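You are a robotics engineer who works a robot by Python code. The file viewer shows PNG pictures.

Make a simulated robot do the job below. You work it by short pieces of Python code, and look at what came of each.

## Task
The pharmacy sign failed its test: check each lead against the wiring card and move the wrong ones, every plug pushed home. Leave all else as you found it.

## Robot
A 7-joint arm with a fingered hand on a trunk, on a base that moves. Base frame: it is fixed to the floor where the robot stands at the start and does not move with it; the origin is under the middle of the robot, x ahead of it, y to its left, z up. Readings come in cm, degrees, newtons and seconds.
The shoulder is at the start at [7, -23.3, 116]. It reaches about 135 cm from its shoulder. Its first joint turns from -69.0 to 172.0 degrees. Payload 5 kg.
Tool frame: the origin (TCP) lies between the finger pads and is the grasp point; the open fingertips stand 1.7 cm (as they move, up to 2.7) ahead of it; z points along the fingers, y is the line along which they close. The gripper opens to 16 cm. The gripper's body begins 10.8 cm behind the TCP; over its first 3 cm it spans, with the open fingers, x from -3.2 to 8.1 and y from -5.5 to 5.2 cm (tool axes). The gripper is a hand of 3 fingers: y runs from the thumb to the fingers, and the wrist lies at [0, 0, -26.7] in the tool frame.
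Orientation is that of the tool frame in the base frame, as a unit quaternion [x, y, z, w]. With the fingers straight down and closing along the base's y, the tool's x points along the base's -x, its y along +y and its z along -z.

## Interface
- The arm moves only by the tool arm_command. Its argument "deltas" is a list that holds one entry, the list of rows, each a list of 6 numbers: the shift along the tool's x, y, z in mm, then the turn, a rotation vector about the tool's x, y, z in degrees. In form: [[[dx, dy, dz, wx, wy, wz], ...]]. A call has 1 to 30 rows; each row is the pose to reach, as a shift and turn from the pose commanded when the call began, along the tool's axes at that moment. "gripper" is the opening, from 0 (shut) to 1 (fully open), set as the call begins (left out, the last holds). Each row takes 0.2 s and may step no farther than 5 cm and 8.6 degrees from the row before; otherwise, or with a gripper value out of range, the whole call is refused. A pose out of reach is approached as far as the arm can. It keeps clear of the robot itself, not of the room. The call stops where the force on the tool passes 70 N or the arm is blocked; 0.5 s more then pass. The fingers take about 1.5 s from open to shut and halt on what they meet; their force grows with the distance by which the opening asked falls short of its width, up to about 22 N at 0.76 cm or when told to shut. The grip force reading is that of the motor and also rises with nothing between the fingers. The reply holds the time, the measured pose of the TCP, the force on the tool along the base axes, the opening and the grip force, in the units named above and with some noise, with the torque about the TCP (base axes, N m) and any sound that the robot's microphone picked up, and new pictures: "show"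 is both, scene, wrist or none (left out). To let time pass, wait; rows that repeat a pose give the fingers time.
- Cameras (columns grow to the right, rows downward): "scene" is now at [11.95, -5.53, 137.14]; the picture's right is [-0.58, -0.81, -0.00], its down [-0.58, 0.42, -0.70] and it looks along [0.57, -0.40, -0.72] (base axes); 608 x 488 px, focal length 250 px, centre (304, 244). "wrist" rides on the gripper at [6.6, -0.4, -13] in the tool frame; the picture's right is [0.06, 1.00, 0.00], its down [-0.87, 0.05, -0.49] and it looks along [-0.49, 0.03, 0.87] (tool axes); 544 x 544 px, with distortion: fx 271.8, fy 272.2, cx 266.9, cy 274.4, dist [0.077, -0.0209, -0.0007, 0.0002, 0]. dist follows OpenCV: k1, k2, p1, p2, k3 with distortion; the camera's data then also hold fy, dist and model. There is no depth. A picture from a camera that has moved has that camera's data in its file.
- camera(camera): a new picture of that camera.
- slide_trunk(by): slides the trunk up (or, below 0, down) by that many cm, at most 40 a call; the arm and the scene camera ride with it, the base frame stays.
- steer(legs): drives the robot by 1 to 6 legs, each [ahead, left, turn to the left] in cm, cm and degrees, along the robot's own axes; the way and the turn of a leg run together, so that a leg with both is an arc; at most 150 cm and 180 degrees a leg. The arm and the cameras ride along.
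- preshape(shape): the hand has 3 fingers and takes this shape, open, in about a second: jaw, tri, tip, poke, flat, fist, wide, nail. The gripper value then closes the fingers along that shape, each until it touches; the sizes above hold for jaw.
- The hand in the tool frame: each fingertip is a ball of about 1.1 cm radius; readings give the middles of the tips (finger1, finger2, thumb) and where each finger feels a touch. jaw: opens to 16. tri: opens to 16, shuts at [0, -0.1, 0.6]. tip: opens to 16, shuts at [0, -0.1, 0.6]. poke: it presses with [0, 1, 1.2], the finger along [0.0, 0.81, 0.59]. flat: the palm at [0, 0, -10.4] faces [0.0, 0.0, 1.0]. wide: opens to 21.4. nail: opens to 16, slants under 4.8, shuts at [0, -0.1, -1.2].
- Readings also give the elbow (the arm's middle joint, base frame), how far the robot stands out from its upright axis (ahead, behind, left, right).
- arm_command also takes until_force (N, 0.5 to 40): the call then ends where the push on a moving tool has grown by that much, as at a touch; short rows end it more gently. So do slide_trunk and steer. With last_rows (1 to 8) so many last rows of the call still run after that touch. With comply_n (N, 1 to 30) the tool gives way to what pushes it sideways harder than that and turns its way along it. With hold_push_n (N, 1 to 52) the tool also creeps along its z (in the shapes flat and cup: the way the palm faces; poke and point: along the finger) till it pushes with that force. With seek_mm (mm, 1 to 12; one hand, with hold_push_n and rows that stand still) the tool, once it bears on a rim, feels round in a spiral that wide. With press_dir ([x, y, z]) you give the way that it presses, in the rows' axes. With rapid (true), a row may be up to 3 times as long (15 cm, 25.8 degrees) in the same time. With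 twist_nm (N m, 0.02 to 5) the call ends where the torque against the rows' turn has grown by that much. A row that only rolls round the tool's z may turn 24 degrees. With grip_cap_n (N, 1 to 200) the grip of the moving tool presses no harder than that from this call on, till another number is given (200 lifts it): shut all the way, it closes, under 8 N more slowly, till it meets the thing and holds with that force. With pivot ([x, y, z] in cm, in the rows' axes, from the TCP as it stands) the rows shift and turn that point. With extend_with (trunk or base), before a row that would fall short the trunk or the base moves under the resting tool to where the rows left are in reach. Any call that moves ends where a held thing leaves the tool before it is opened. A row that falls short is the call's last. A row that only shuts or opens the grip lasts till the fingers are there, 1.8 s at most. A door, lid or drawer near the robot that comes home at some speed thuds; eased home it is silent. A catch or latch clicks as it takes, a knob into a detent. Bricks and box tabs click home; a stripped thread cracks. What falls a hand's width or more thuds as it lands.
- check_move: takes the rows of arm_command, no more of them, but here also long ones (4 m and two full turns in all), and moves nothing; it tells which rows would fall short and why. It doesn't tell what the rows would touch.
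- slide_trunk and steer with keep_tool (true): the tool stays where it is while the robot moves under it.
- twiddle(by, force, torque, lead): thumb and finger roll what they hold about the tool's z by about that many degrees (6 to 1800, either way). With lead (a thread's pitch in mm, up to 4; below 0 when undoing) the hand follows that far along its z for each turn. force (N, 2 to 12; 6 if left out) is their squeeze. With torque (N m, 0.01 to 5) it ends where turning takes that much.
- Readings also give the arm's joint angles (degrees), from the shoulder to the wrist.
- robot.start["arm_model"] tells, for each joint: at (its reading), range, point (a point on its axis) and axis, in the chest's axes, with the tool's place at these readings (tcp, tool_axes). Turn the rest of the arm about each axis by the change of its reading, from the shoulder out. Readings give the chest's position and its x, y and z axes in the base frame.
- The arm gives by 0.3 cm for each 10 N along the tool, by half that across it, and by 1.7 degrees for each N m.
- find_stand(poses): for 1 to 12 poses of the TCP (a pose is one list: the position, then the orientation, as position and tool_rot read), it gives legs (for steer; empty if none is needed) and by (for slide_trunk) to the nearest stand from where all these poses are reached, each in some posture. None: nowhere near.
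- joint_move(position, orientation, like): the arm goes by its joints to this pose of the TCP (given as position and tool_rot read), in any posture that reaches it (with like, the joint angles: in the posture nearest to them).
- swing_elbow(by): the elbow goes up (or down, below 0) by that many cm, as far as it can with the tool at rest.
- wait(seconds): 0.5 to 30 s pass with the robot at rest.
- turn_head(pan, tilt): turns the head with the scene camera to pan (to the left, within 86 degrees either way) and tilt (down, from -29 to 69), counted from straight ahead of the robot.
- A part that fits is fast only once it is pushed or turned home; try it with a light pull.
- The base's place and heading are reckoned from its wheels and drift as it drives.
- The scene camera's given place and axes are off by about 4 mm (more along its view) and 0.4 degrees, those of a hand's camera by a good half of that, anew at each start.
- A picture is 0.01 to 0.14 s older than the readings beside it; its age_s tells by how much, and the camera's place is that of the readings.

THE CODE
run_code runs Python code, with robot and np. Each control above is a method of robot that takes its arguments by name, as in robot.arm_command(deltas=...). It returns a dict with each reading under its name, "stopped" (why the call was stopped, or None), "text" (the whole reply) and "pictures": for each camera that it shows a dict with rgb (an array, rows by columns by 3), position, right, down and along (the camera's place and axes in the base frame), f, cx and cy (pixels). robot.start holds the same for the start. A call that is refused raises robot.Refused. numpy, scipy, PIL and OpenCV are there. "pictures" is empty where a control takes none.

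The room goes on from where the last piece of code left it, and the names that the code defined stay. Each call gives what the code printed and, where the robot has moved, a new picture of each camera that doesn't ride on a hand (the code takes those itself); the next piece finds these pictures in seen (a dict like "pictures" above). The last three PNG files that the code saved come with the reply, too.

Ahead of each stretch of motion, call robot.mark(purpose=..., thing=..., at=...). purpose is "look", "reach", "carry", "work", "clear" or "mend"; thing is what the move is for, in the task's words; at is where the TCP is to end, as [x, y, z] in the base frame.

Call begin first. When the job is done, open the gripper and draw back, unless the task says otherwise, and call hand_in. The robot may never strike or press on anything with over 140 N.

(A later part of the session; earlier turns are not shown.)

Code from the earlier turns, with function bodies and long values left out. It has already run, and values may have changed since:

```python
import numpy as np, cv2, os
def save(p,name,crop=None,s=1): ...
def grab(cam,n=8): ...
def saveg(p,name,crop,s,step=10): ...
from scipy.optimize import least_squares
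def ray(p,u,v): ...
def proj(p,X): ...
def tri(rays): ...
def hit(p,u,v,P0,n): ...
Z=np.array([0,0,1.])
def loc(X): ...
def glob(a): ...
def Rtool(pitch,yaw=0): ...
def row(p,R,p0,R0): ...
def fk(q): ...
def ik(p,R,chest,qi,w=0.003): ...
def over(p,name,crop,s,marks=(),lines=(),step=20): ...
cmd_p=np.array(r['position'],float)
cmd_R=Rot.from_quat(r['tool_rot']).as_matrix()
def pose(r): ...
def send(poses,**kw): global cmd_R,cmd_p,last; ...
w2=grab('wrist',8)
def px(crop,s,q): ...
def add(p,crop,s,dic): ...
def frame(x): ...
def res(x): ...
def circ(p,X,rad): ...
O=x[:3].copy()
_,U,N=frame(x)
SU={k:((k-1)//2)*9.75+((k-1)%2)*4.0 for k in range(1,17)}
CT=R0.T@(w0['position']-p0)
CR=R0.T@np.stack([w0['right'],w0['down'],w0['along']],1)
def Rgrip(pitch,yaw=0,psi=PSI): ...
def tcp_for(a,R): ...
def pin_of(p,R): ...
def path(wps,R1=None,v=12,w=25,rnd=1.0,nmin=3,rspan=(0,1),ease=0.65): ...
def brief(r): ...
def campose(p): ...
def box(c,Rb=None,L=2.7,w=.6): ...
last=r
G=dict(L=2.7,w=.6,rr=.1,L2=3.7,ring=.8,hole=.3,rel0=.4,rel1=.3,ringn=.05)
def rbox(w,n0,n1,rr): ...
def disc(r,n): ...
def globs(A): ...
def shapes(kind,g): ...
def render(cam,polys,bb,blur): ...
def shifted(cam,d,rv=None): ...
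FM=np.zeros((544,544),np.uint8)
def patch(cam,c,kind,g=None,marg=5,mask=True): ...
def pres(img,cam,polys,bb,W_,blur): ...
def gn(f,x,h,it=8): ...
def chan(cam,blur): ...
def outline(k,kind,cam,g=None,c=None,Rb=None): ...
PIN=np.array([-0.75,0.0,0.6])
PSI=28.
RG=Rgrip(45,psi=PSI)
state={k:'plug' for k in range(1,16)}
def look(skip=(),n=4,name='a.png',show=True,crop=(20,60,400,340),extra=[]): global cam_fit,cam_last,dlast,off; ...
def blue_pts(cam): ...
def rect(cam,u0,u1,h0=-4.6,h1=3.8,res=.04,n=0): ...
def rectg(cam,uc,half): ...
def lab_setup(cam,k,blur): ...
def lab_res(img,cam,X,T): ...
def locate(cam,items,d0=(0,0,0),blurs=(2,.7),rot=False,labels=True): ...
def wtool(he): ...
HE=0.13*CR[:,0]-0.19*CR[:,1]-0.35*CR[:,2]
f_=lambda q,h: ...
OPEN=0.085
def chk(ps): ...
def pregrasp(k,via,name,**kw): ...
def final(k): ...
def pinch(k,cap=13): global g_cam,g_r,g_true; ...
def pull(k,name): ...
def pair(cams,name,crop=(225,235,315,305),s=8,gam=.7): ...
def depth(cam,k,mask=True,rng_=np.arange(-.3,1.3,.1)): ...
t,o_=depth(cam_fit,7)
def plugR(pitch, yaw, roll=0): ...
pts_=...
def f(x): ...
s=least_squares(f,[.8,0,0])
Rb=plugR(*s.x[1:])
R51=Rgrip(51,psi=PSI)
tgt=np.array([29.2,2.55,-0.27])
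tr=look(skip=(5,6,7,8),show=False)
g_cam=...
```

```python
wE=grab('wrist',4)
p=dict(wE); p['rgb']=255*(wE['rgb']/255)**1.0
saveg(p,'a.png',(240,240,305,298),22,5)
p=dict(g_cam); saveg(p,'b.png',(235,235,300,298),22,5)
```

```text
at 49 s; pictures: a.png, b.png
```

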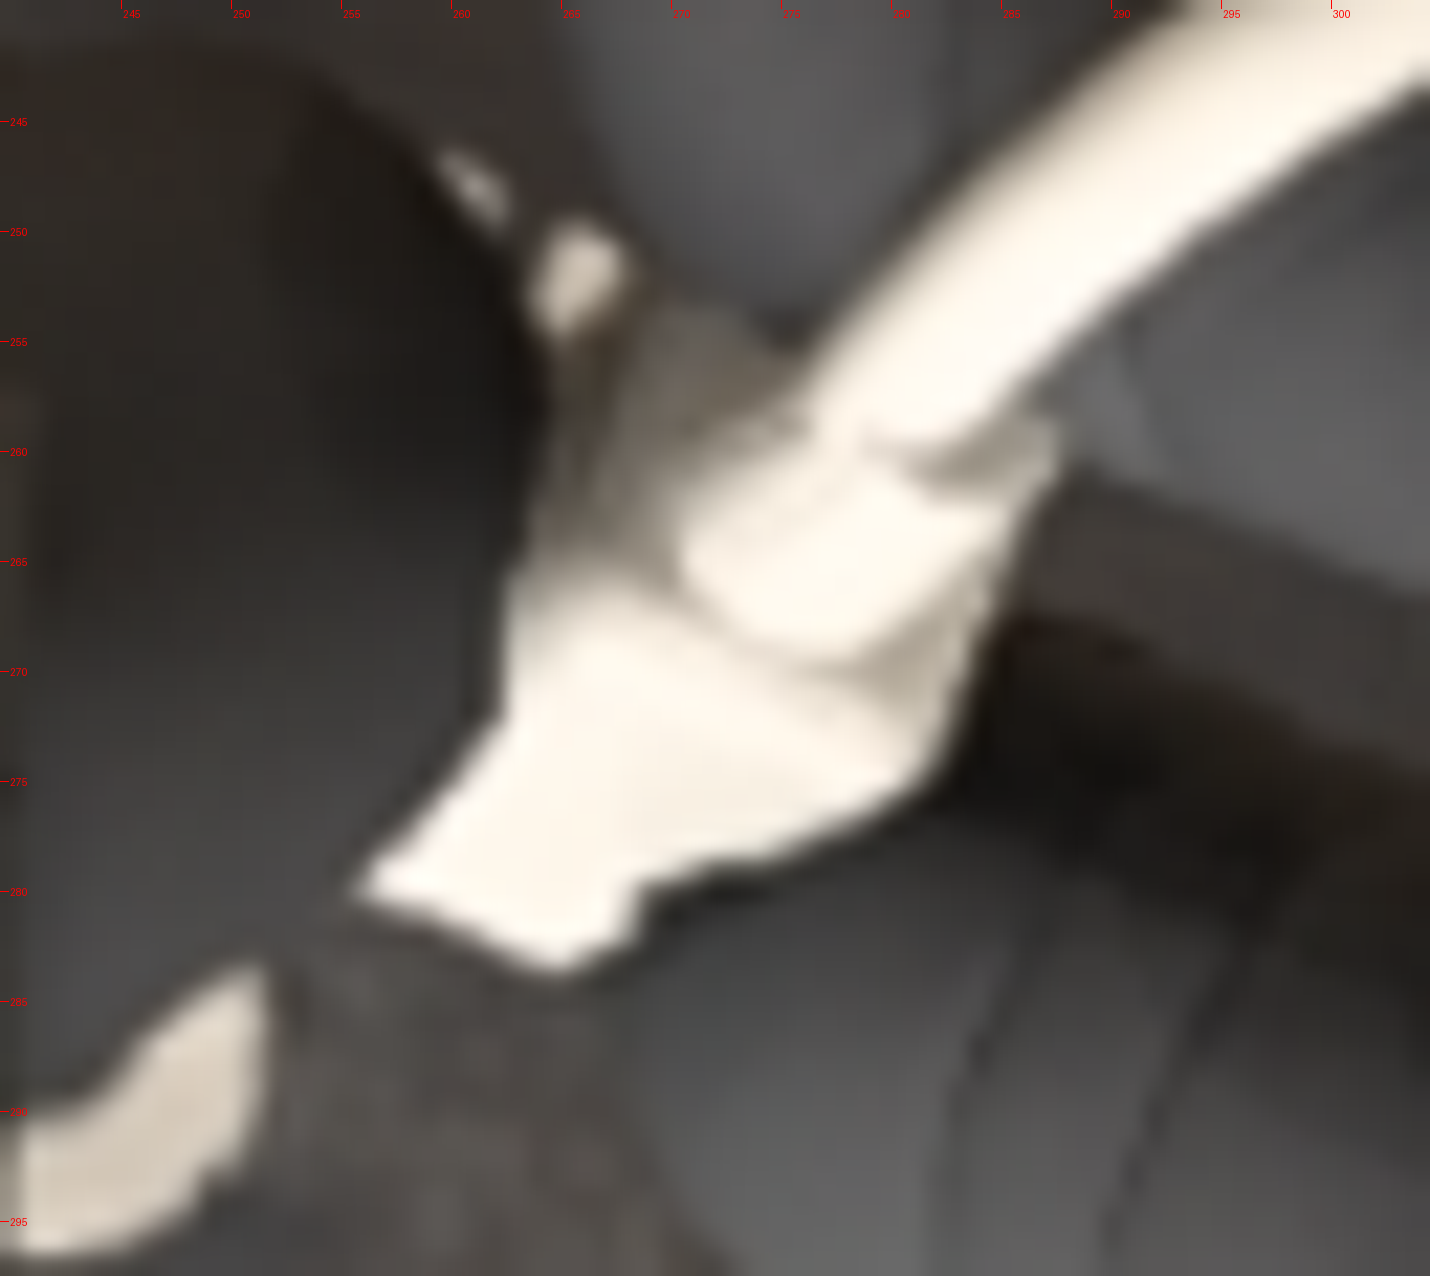

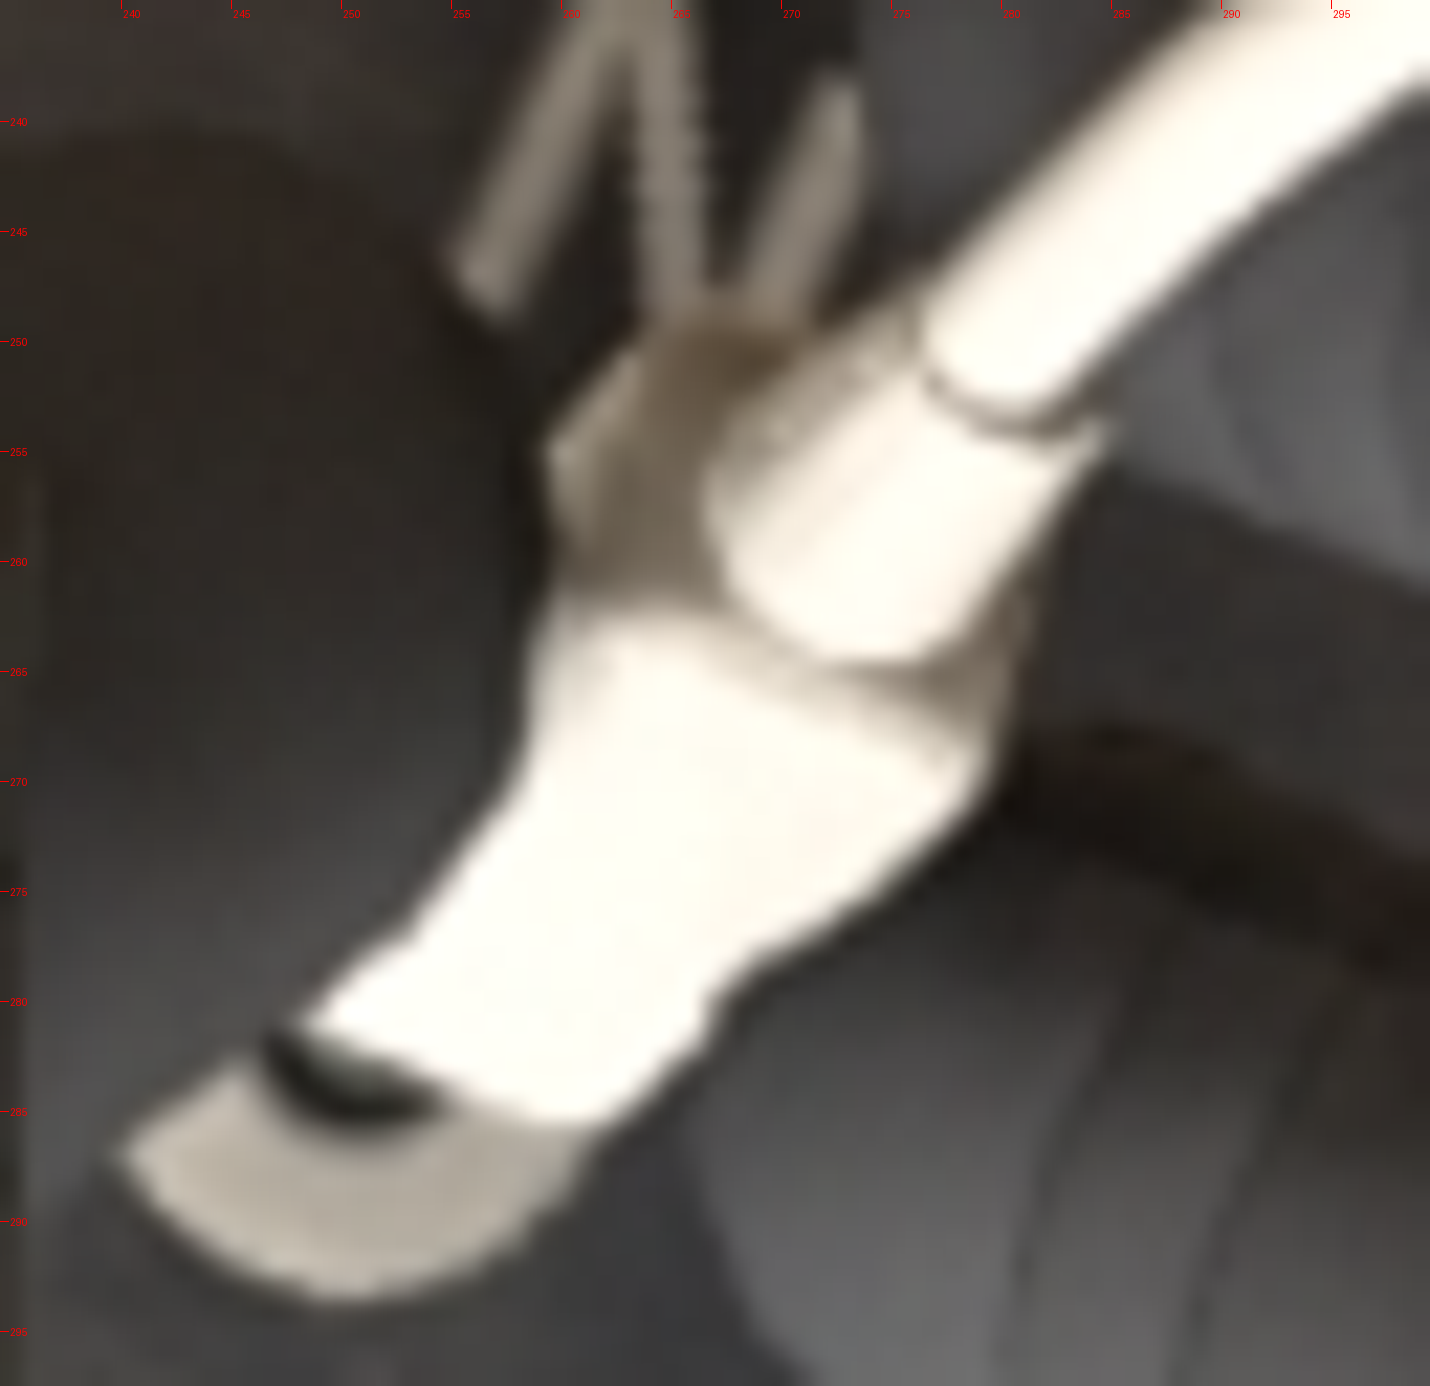

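```python
def handcam(R=None):
    """camera as it would be with the pinch point at the sign frame's origin"""
    R=RG if R is None else R
    c=dict(w2); c['position']=O+R@(CT+HE-PIN); c['right'],c['down'],c['along']=(R@CR).T; return c
def tool2loc(v,R=None): R=RG if R is None else R; return loc(O+R@(np.array(v)-PIN))
MP=dict(ftr=(-.5,.08,.53),ftl=(.5,.08,.53),rtr=(-.52,2.72,.52),rtl=(.5,2.72,.5),rbl=(.5,2.72,-.5),rbr=(-.52,2.72,-.52),rb=(0,2.78,0),re=(0,3.8,0))
def inhand(pk,R=None,tips=None):
    hc=handcam(R)
    def f(x):
        Rb=plugR(*x[3:]); e=[proj(hc,globs(x[:3]+Rb@np.array(MP[a])))[0]-b for a,b in pk.items()]
        ex=[]
        if tips is not None:
            a,b=[Rb.T@(tool2loc(t,R)-x[:3]) for t in tips[1:]]; ex=[(a[0]+b[0])/2/.05]
        return np.r_[np.ravel(e),ex,x[4]/10,x[5]/10]
    s=least_squares(f,[0,-1.8,0,0,0,0]); x=s.x; Rb=plugR(*x[3:])
    print('nose',x[:3],'pitch,yaw,roll',x[3:],'pin tip',x[:3]+Rb@[0,-1.15,0],'rms',np.sqrt(np.mean(s.fun**2)))
    if tips is not None: print('tips in plug frame',[Rb.T@(tool2loc(t,R)-x[:3]) for t in tips])
    return x
xa=inhand(dict(ftr=(264.5,283.5),rtr=(281.7,274.3),rtl=(265.5,266),rbl=(270,252.5),rb=(276.8,263.3),re=(282,257)),tips=last['fingertips'])
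print([plugR(*xa[3:]).T@(tool2loc(t)-xa[:3]) for t in last['touch']])
xb=inhand(dict(ftr=(260.5,285.8),rtr=(279,269.7),rtl=(262,262),rbl=(265,248.5),rb=(273.3,258),re=(280.5,250)),R=R51,tips=[[1.54,1.31,.53],[-1.47,1.18,.63],[-.05,-1.55,.49]])
hc=handcam(); hc['rgb']=wE['rgb']
over(hc,'a.png',(240,240,305,298),20,[],outline(7,'free',hc,c=xa[:3],Rb=plugR(*xa[3:])),5)
```

```text
nose [-0.11 -1.45 -0.33] pitch,yaw,roll [-1.    2.52  4.  ] pin tip [-0.16 -2.6  -0.31] rms 0.8387117878135634
tips in plug frame [array([ 0.09,  3.29, -1.26]), array([-1.38,  1.34,  0.49]), array([1.45, 1.69, 0.32])]
[array([-0.04,  3.34, -0.39]), array([-0.61,  1.33,  0.49]), array([0.63, 1.7 , 0.36])]
nose [ 0.12 -1.49  0.14] pitch,yaw,roll [-17.01   2.91   7.07] pin tip [ 0.06 -2.59  0.48] rms 0.5083184130204518
tips in plug frame [array([-0.5 ,  3.68, -1.07]), array([-1.52,  1.31,  0.49]), array([1.55, 1.51, 0.29])]
at 49 s; pictures: a.png
```

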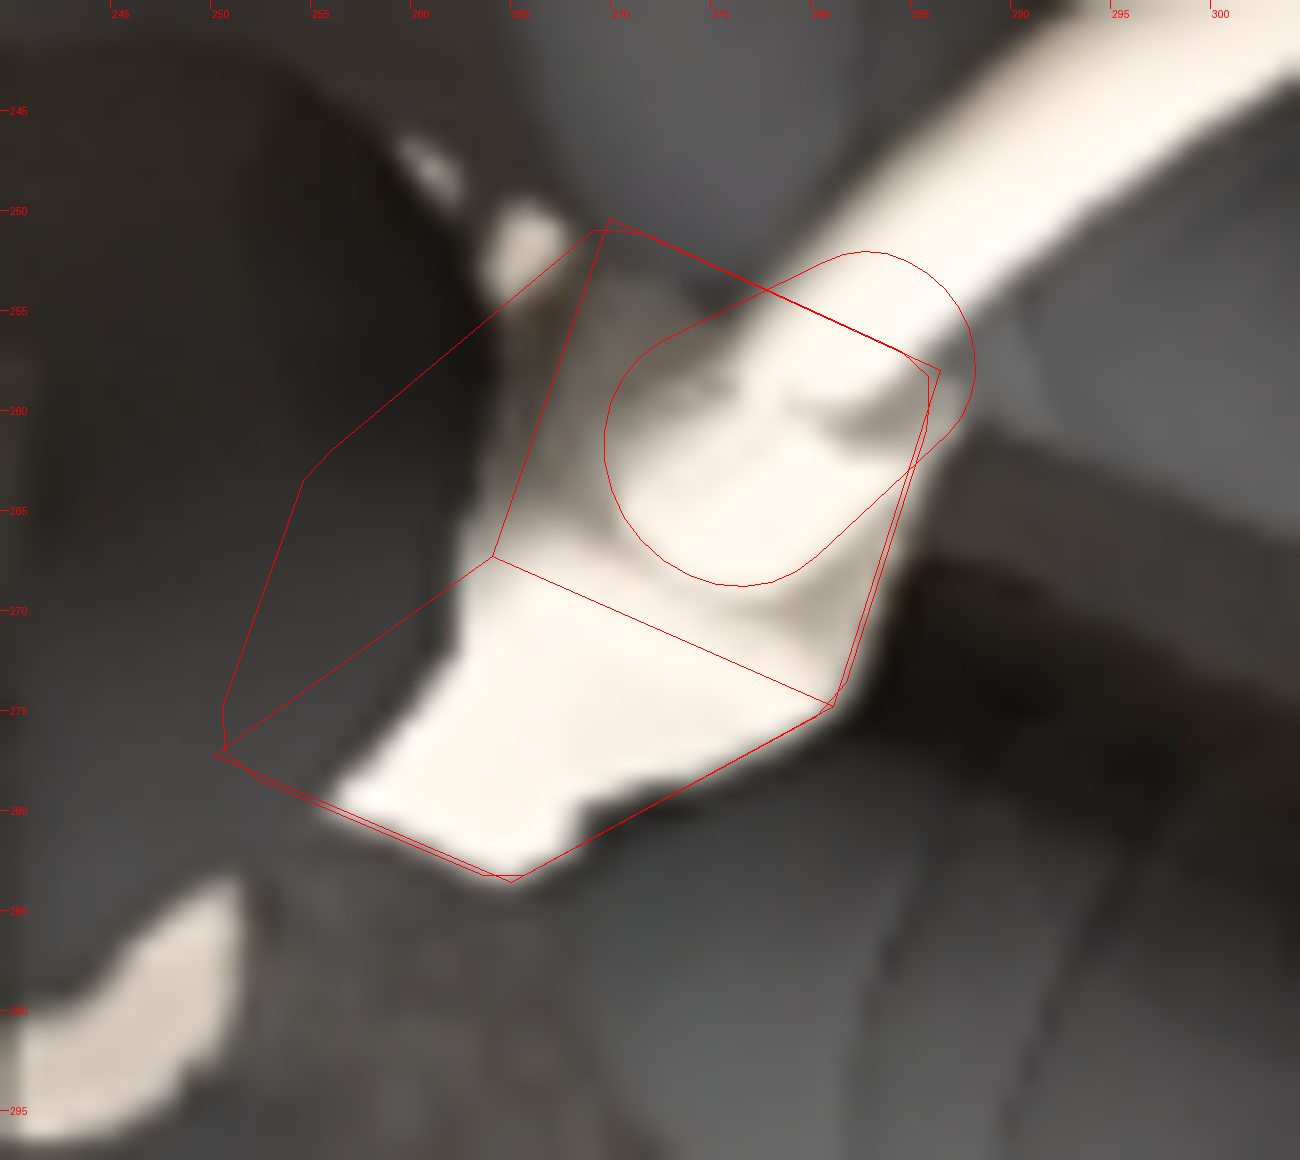

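```python
tipv=xa[:3]+plugR(*xa[3:])@[0,-1.15,0]; nose=xa[:3].copy()
def carry(k,name,via=None,gap=.8):
    robot.mark(purpose='carry',thing=name,at=list(map(float,tcp_for(np.array([SU[k],0,0])-nose,RG))))
    c=pin_of(cmd_p,cmd_R); t=np.array([SU[k],gap,0])-tipv-off_c; sg=np.sign(t[0]-c[0])
    via=via or [[c[0]+.8*sg,6.3,3.6],[t[0]-1.2*sg,6.6,3.6]]
    send(chk(path(via+[t+[0,1.6,.15],t],RG,v=12,rnd=.9)))
    return look(skip=(k,k-1,k-2),show=False,n=3)
off_c=np.array([.05,-.2,.05])
tr=carry(3,'white plug from R IN, to wait in H IN')
print('tip',tr+tipv-[SU[3],0,0])
pair([wE,cam_last],'a.png')
over(cam_fit,'b.png',(150,170,400,340),6,[],outline(3,'empty',cam_fit)+outline(4,'plug',cam_fit),20)
```

```text
t 52.5 pin [9.78 3.49 0.13] cmd [9.86 3.6  0.26] dR [ 0.15 -0.16  0.18] F [ 1.18 -0.55 -0.1 ] open 0.35 grip 21.9 elbow [53. 37. 25.] stop None
     fingertips: [[1.51, 0.65, 0.36], [-1.54, 1.3, 0.71], [-0.02, -1.18, 0.43]]
     touch: [[0.8, 0.56, 0.17], [-1.22, 0.59, 0.71], [-0.27, -0.41, 0.39]]
     joint angles: [19.9, 72.6, -29.0, 132.9, -74.8, -60.3, 33.7]
vis pin [9.95 3.23 0.28] off [ 0.09 -0.37  0.02] d [ 0.2   0.12 -0.14] rms 0.71 n (2, 4)
tip [ 0.04  0.63 -0.03]
at 53 s; pictures: scene, a.png, b.png
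```

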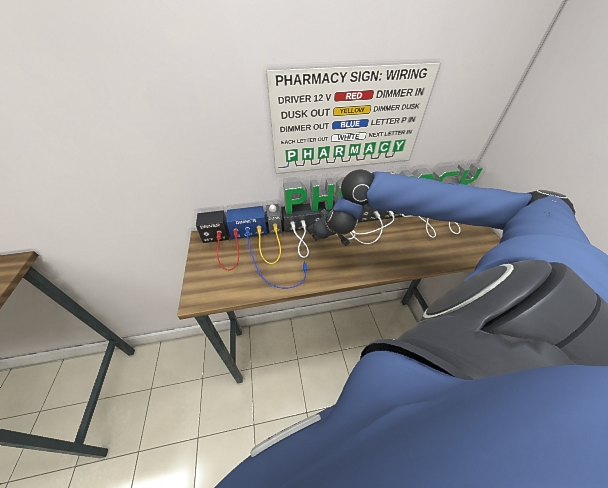

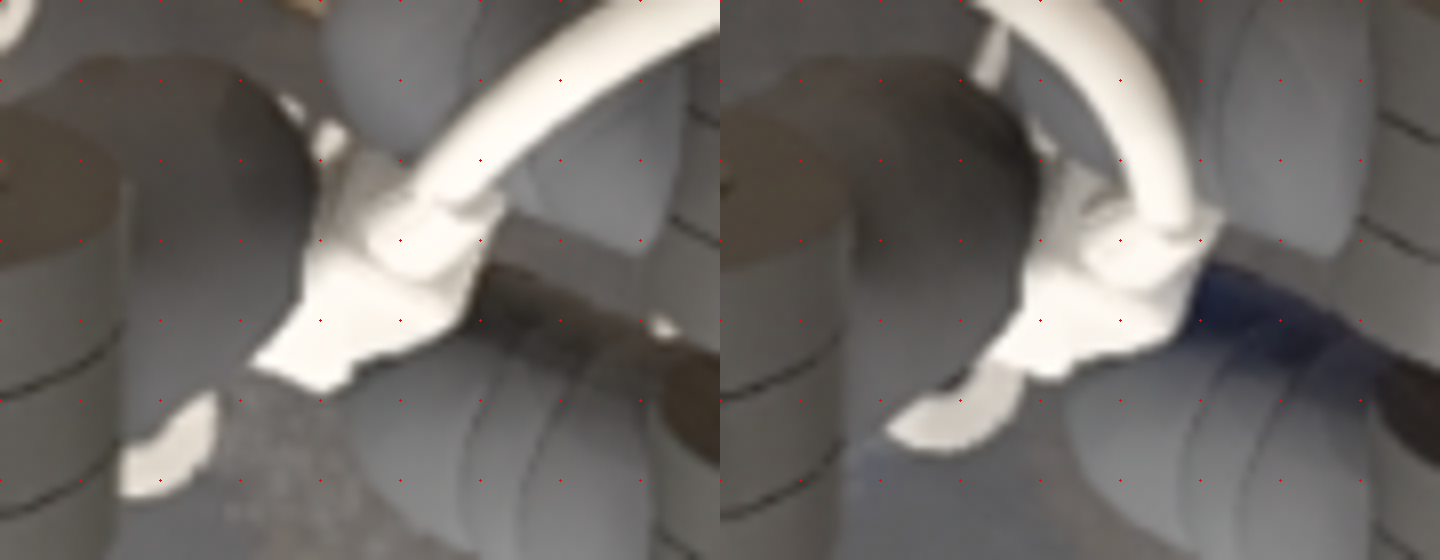

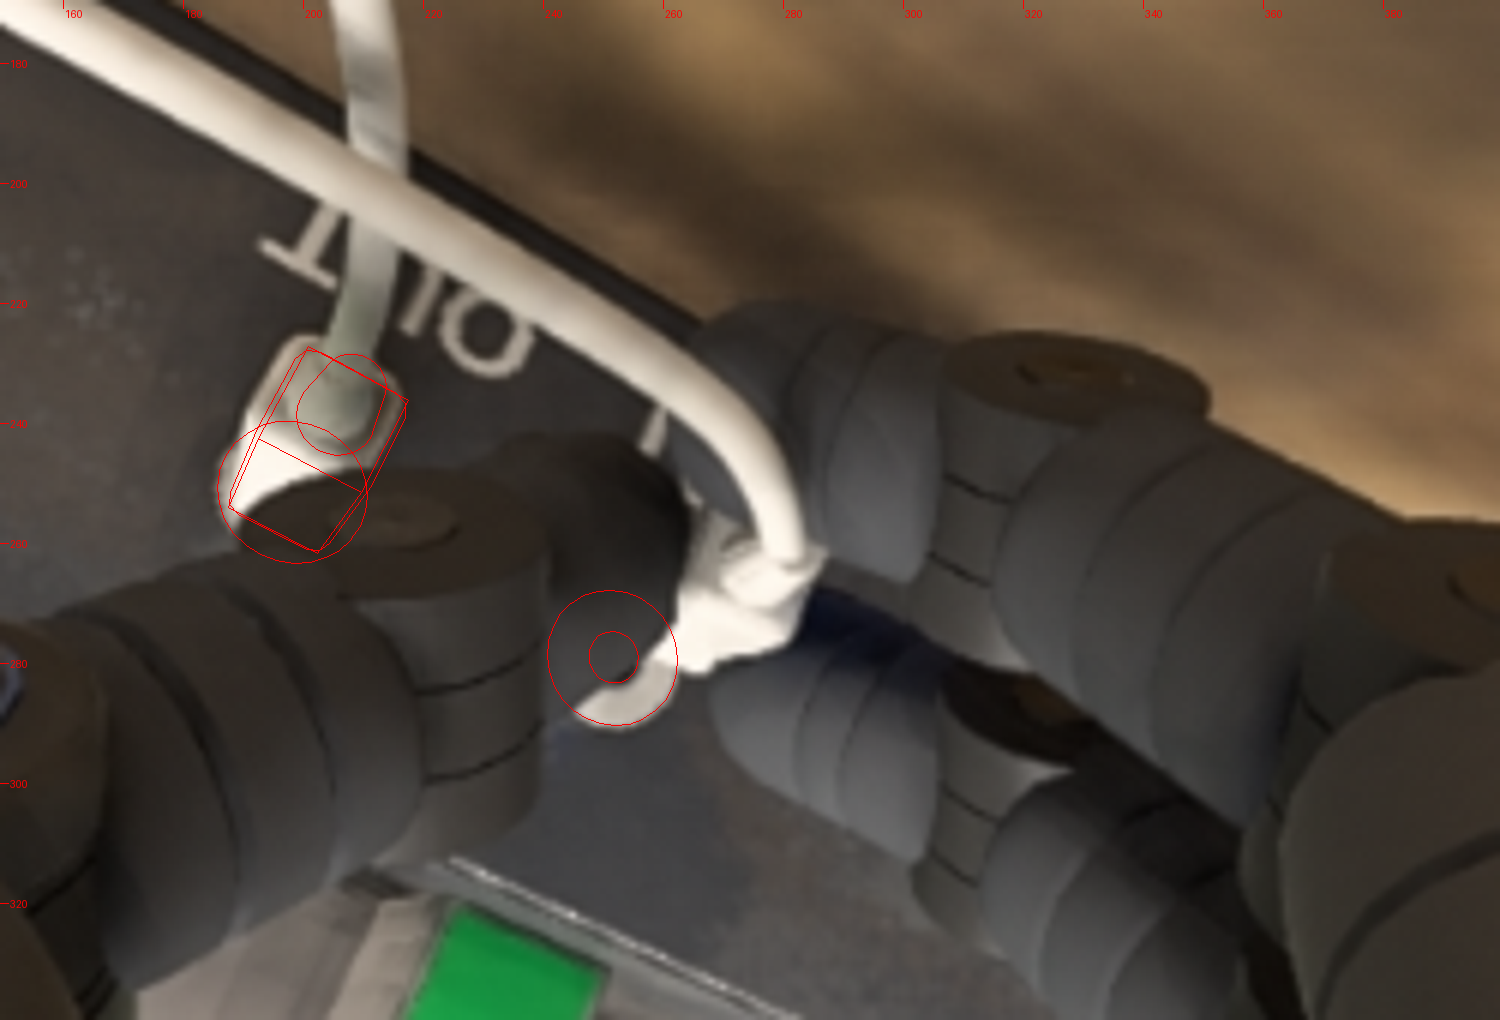

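```python
xa=inhand(dict(ftr=(266.4,282),rtr=(281.4,276.7),rtl=(265.1,268),rbl=(268.3,255),rb=(276.4,265.1),re=(280.7,261)),tips=last['fingertips'])
B3=np.stack([U,N,Z],1)
def aim(x,R=None,yawgain=.7):
    """hand orientation that levels the plug, and nose/tip offsets from the pinch in it"""
    R=RG if R is None else R
    Rb=plugR(x[3],x[4]*yawgain,0); M=Rb.T
    Rn=B3@M@B3.T@R
    return Rn,M@x[:3],M@(x[:3]+plugR(*x[3:])@[0,-1.15,0])
RI,nose,tipv=aim(xa); print(nose,tipv)
k=3
robot.mark(purpose='work',thing='push the white plug into H IN',at=list(map(float,tcp_for(np.array([SU[k],0,0])-nose,RI))))
t=np.array([SU[k],0,0])-tipv-off
r=send(path([t+[0,.4,0],t+[0,-.6,0]],RI,v=1.5,rnd=0,rspan=(0,.3),ease=0),until_force=5)
tr=look(skip=(k,k-1,k-2,k+1),show=False,n=2); print('tip',tr+tipv-[SU[k],0,0])
pair([cam_last],'a.png')
```

```text
nose [-0.14 -1.38 -0.44] pitch,yaw,roll [4.44 3.2  7.01] pin tip [-0.21 -2.52 -0.53] rms 1.034727577514388
tips in plug frame [array([ 0.29,  3.12, -1.3 ]), array([-1.39,  1.19,  0.51]), array([1.47, 1.68, 0.19])]
[-0.09 -1.41 -0.34] [-0.11 -2.56 -0.34]
t 55.0 pin [9.78 2.34 0.35] cmd [9.78 2.34 0.35] dR [0. 0. 0.] F [1.24 0.3  0.8 ] open 0.36 grip 22.3 elbow [53. 37. 24.] stop stopped in row 5: the force on the tool changed by as much as was asked; the commanded pose now lies on the row's line, as far along as the tool got
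     fingertips: [[1.54, 0.63, 0.3], [-1.54, 1.3, 0.71], [-0.02, -1.18, 0.43]]
     touch: [[0.89, 0.42, 0.13], [-1.21, 0.55, 0.63], [-0.31, -0.4, 0.4]]
     joint angles: [18.4, 71.3, -29.5, 132.5, -70.8, -67.3, 31.9]
     stopped in row 5: the force on the tool changed by as much as was asked; the commanded pose now lies on the row's line, as far along as the tool got
vis pin [9.87 2.04 0.35] off [ 0.09 -0.3   0.01] d [ 0.18  0.01 -0.16] rms 0.79 n (1, 3)
tip [ 0.01 -0.52  0.02]
at 55 s; pictures: scene, a.png
```

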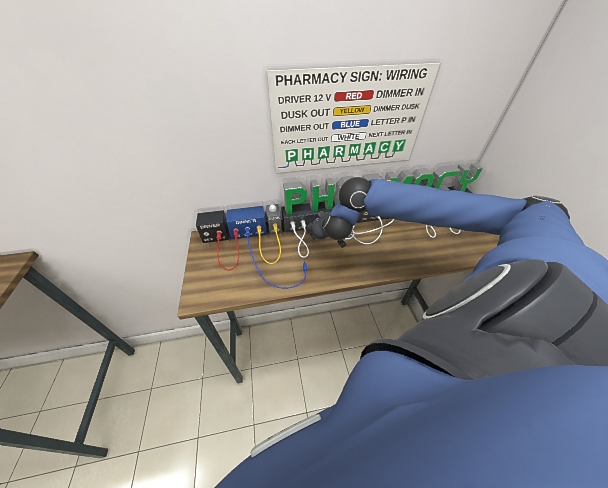

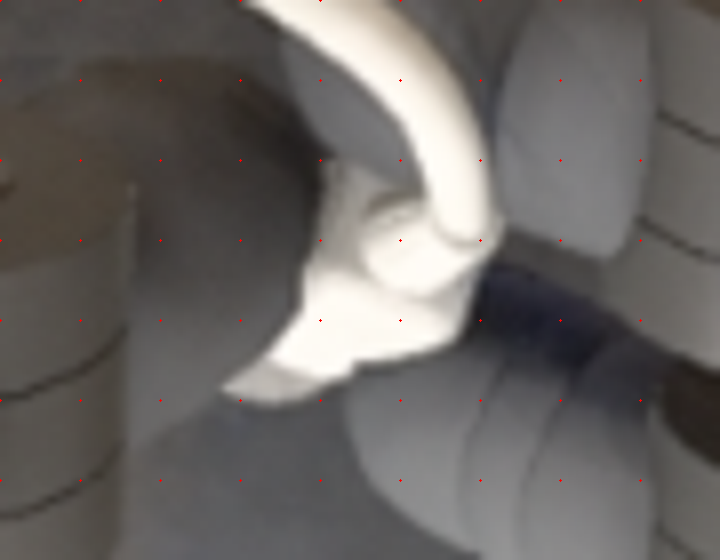

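```python
c=pin_of(cmd_p,cmd_R)
r=send(path([c+[0,-1.1,0]],RI,v=1.5,ease=0),until_force=15)
tr=look(skip=(k,k-1,k-2,k+1),show=False,n=2); print('nose',tr+nose-[SU[k],0,0])
over(cam_fit,'a.png',(225,235,315,305),12,[],outline(3,'plug',cam_fit),10); pair([cam_last],'b.png',s=12)
```

```text
t 56.1 pin [9.72 1.69 0.32] cmd [9.78 1.24 0.35] dR [0.37 0.06 0.21] F [ 3.26 13.15  1.8 ] open 0.42 grip 21.2 elbow [53. 37. 24.] stop None
     fingertips: [[1.54, 0.63, 0.3], [-1.45, 1.37, 0.59], [0.0, -1.15, 0.25]]
     touch: [[0.86, 0.35, 0.15], [-1.53, 0.66, 1.04], [-0.31, -0.38, 0.38]]
     joint angles: [18.6, 71.4, -29.2, 131.5, -69.6, -66.0, 30.0]
     heard: snap
vis pin [9.84 1.49 0.38] off [0.07 0.25 0.03] d [ 0.23 -0.04 -0.14] rms 0.80 n (1, 3)
nose [0.01 0.08 0.04]
at 56 s; pictures: scene, a.png, b.png
```

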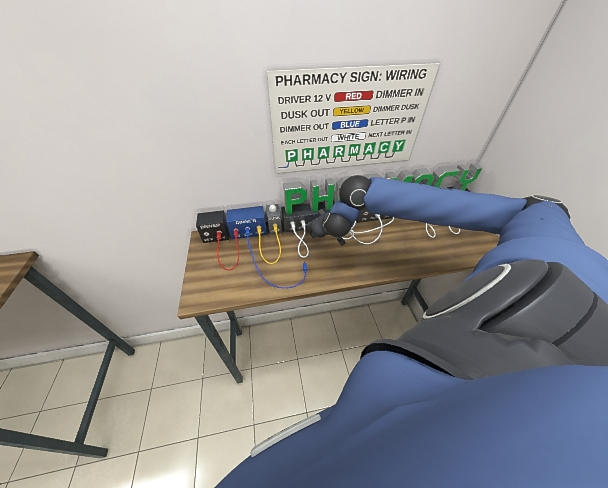

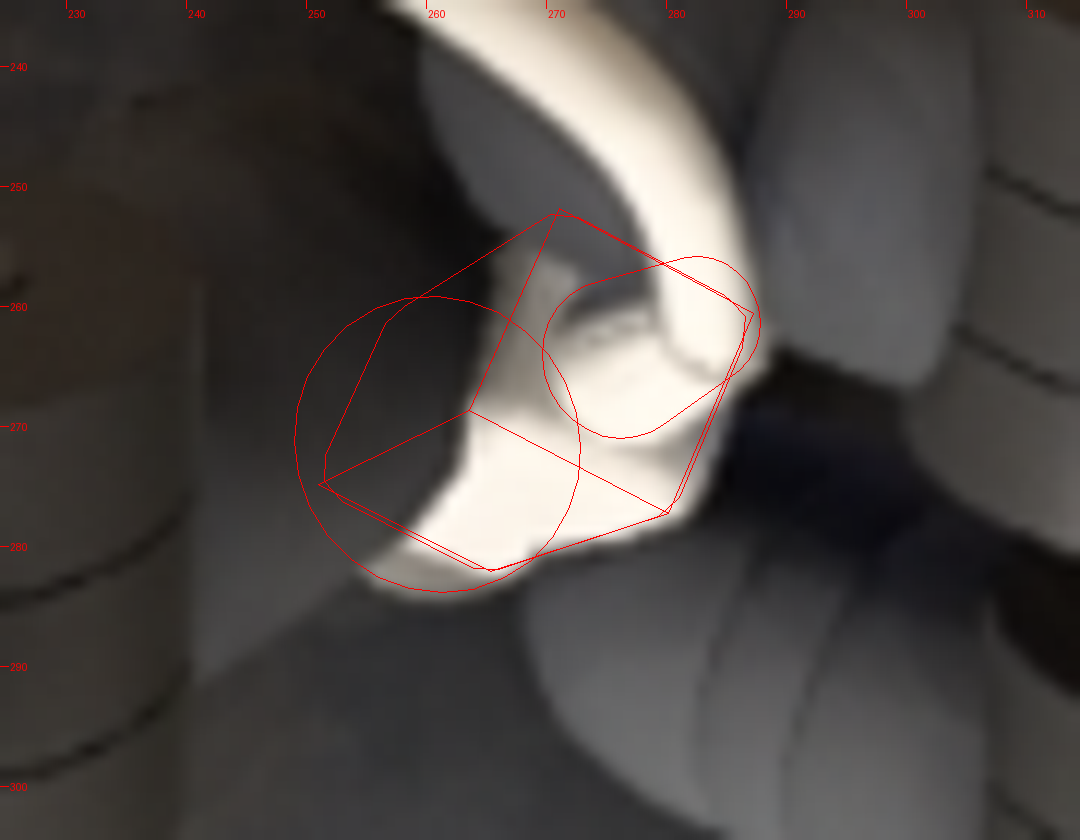

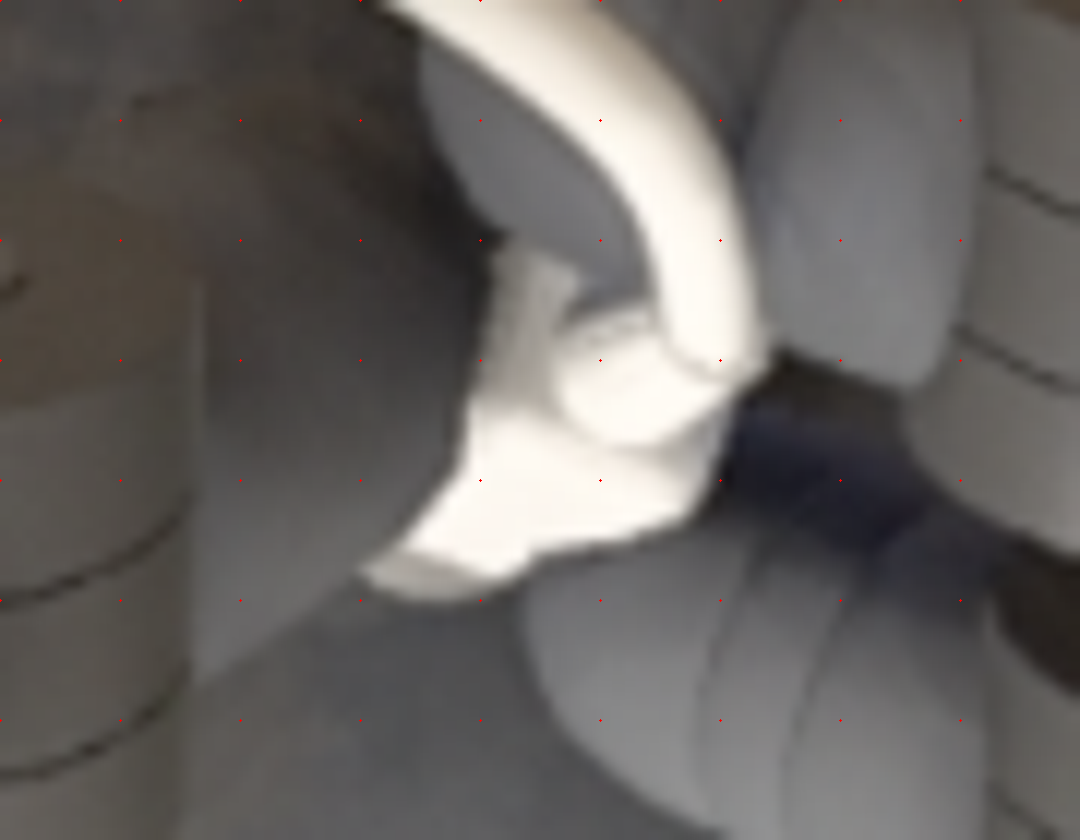

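```python
state[3]='plug'
r=send(path([pin_of(cmd_p,cmd_R)+[0,.45,0]],cmd_R,nmin=1))
def leave(k,name):
    robot.mark(purpose='clear',thing=name,at=list(map(float,tcp_for([SU[k],4.5,2],RG))))
    c=pin_of(cmd_p,cmd_R)
    send([(cmd_p,cmd_R)]+path([c+[0,.9,.15],c+[-.1,2.6,1.9]],RG,v=5,rnd=.3),gripper=OPEN)
    return look(skip=(k-1,k-2),show=False,n=3)
def seated(k,name,cam=None):
    cam=cam or cam_fit; q=proj(cam,glob([SU[k],1.6,0]))[0].astype(int)
    over(cam,name,(q[0]-36,q[1]-32,q[0]+36,q[1]+32),10,[],outline(k,'plug',cam),10)
leave(3,'white plug in H IN'); seated(3,'b.png')
off0=np.array([.03,-.33,0.0])
k=9
pregrasp(k,[[SU[3]+2,6.5,4.3]],'white plug in M IN')
tr=final(k)
```

```text
t 56.6 pin [9.71 1.72 0.32] cmd [9.78 1.69 0.35] dR [ 0.26 -0.05  0.19] F [3.1  4.29 4.5 ] open 0.42 grip 22.2 elbow [53. 37. 24.] stop None
     fingertips: [[1.54, 0.63, 0.3], [-1.45, 1.37, 0.59], [0.0, -1.15, 0.25]]
     touch: [[0.8, 0.44, 0.08], [-1.35, 0.61, 0.75], [-0.33, -0.29, 0.36]]
     joint angles: [18.7, 71.3, -29.2, 131.7, -70.2, -66.2, 30.7]
t 59.0 pin [9.64 4.26 2.2 ] cmd [9.68 4.29 2.25] dR [0.01 0.21 0.19] F [-0.48 -0.55 -0.5 ] open 1.38 grip 0.0 elbow [53. 35. 27.] stop None
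     fingertips: [[1.47, 1.78, 0.77], [-1.54, 1.74, 0.58], [0.06, -1.85, 0.54]]
     joint angles: [27.3, 73.2, -34.8, 134.7, -81.4, -58.6, 41.2]
vis pin [9.68 4.08 2.25] off [-0.   -0.21  0.01] d [ 0.08  0.19 -0.08] rms 0.58 n (4, 3)
t 62.4 pin [38.71  3.86  1.69] cmd [38.97  3.78  1.6 ] dR [0.24 0.36 0.24] F [-0.51  2.22 -0.3 ] open 1.37 grip 0.0 elbow [59. 51. 61.] stop None
     fingertips: [[1.47, 1.78, 0.77], [-1.54, 1.74, 0.58], [0.06, -1.85, 0.54]]
     joint angles: [21.1, 113.7, -67.3, 125.1, -3.0, -30.0, -0.2]
vis pin [38.65  3.88  1.63] off [-0.32  0.1   0.03] d [ 0.    0.4  -0.09] rms 0.60 n (2, 4)
t 63.5 pin [39.06  2.25  0.05] cmd [39.32  1.75 -0.03] dR [0.31 0.49 0.37] F [-3.18 11.63  3.7 ] open 1.46 grip 0.1 elbow [60. 50. 59.] stop None
     fingertips: [[1.49, 1.69, 0.53], [-1.54, 1.74, 0.58], [0.06, -1.85, 0.54]]
     touch: [[1.03, 1.01, 0.35], -, [0.79, -3.13, -0.01]]
     joint angles: [20.8, 111.4, -66.4, 122.3, -4.1, -29.2, -0.4]
vis pin [39.    2.17  0.11] off [-0.31  0.42  0.13] d [-0.11  0.29 -0.18] rms 0.61 n (1, 4)
at 64 s; pictures: scene, b.png, a.png
```

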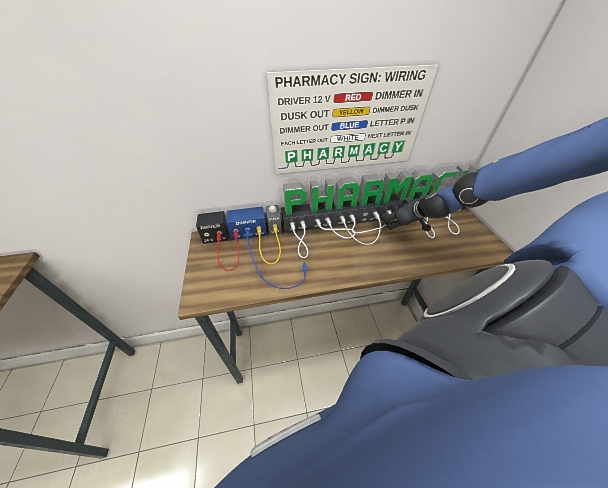

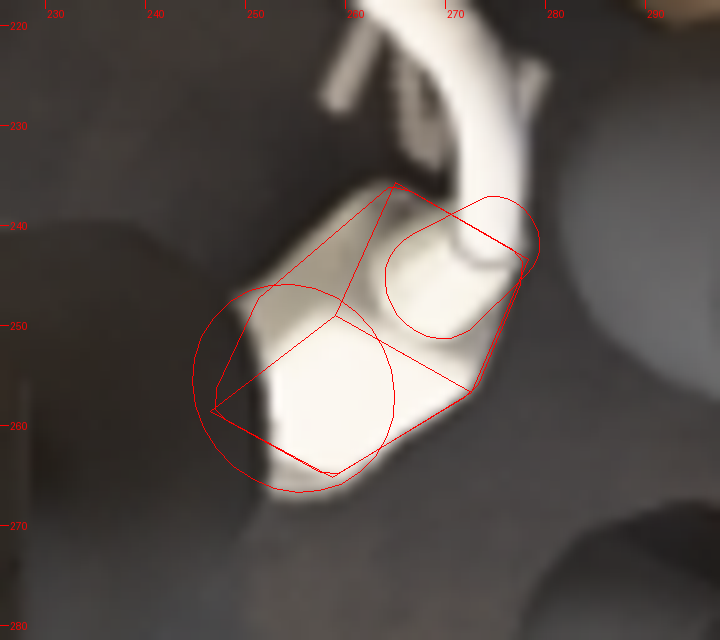

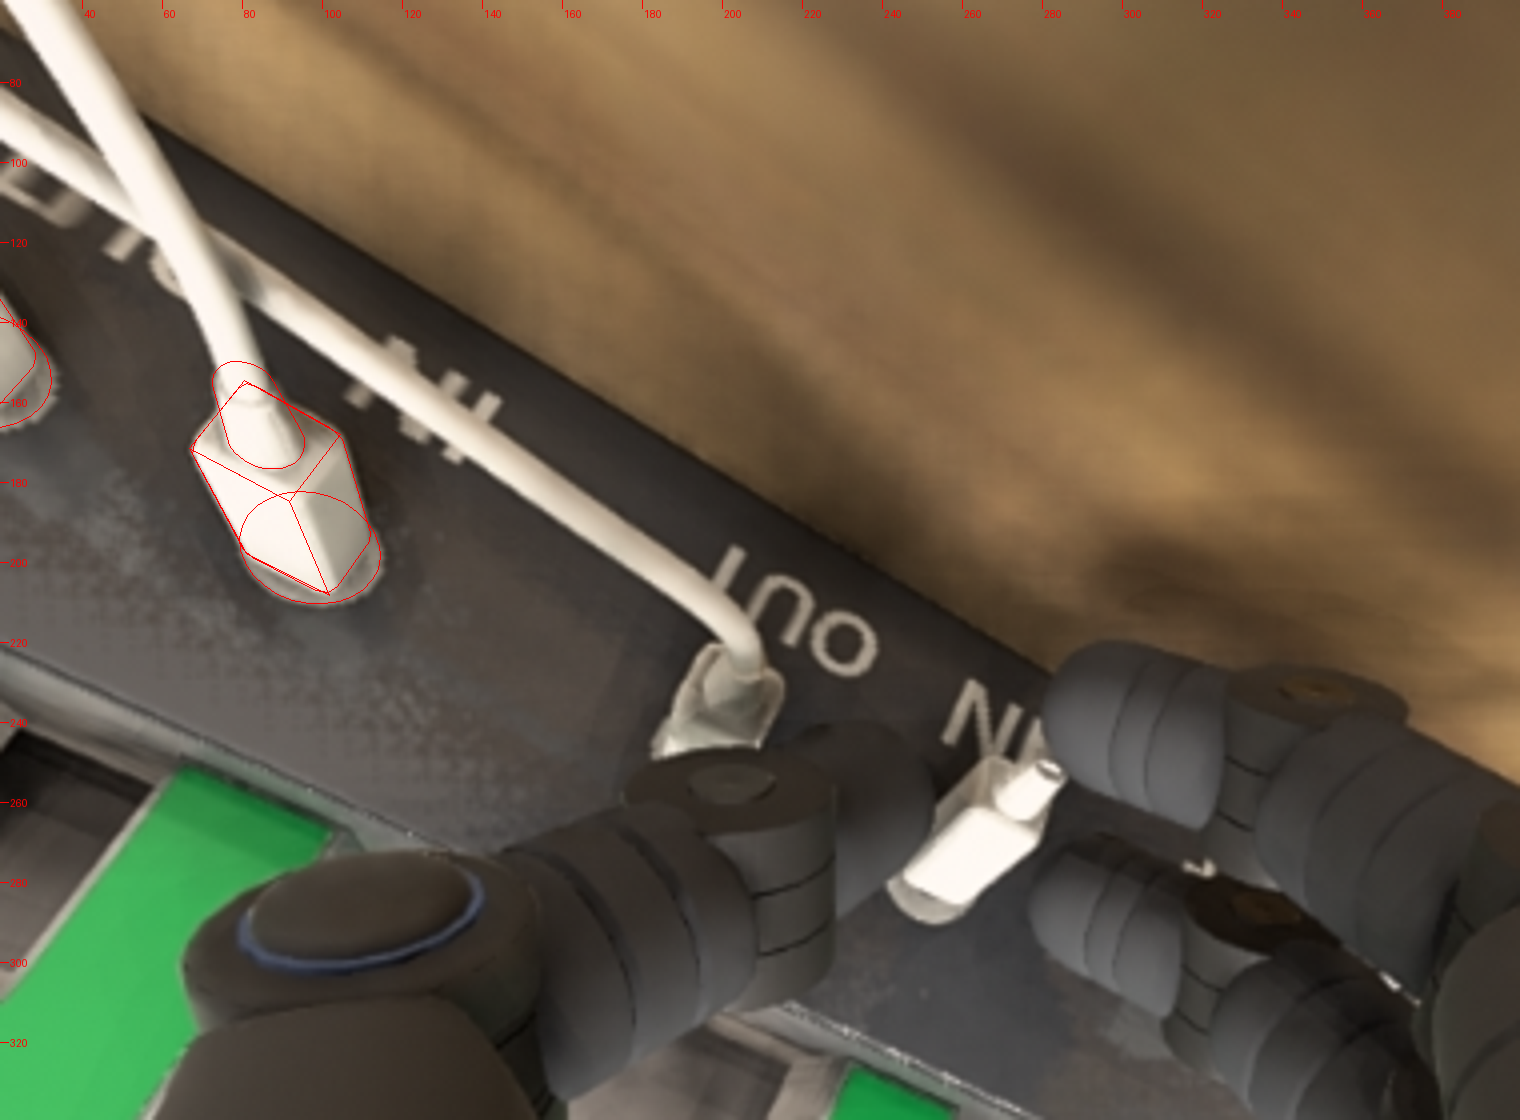

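```python
sF=grab('scene',6); wF=grab('wrist',4)
saveg(sF,'a.png',(285,185,475,275),8,10); save(wF,'b.png',None,2.4); saveg(wF,'c.png',(230,215,330,300),14,10)
print([np.round(tool2loc(t)+tr,2) for t in last['touch'] if t is not None and not isinstance(t,str)])
```

```text
[array([38.95,  3.79, -1.16]), array([42.49,  2.52,  0.61])]
at 64 s; pictures: a.png, b.png, c.png
```

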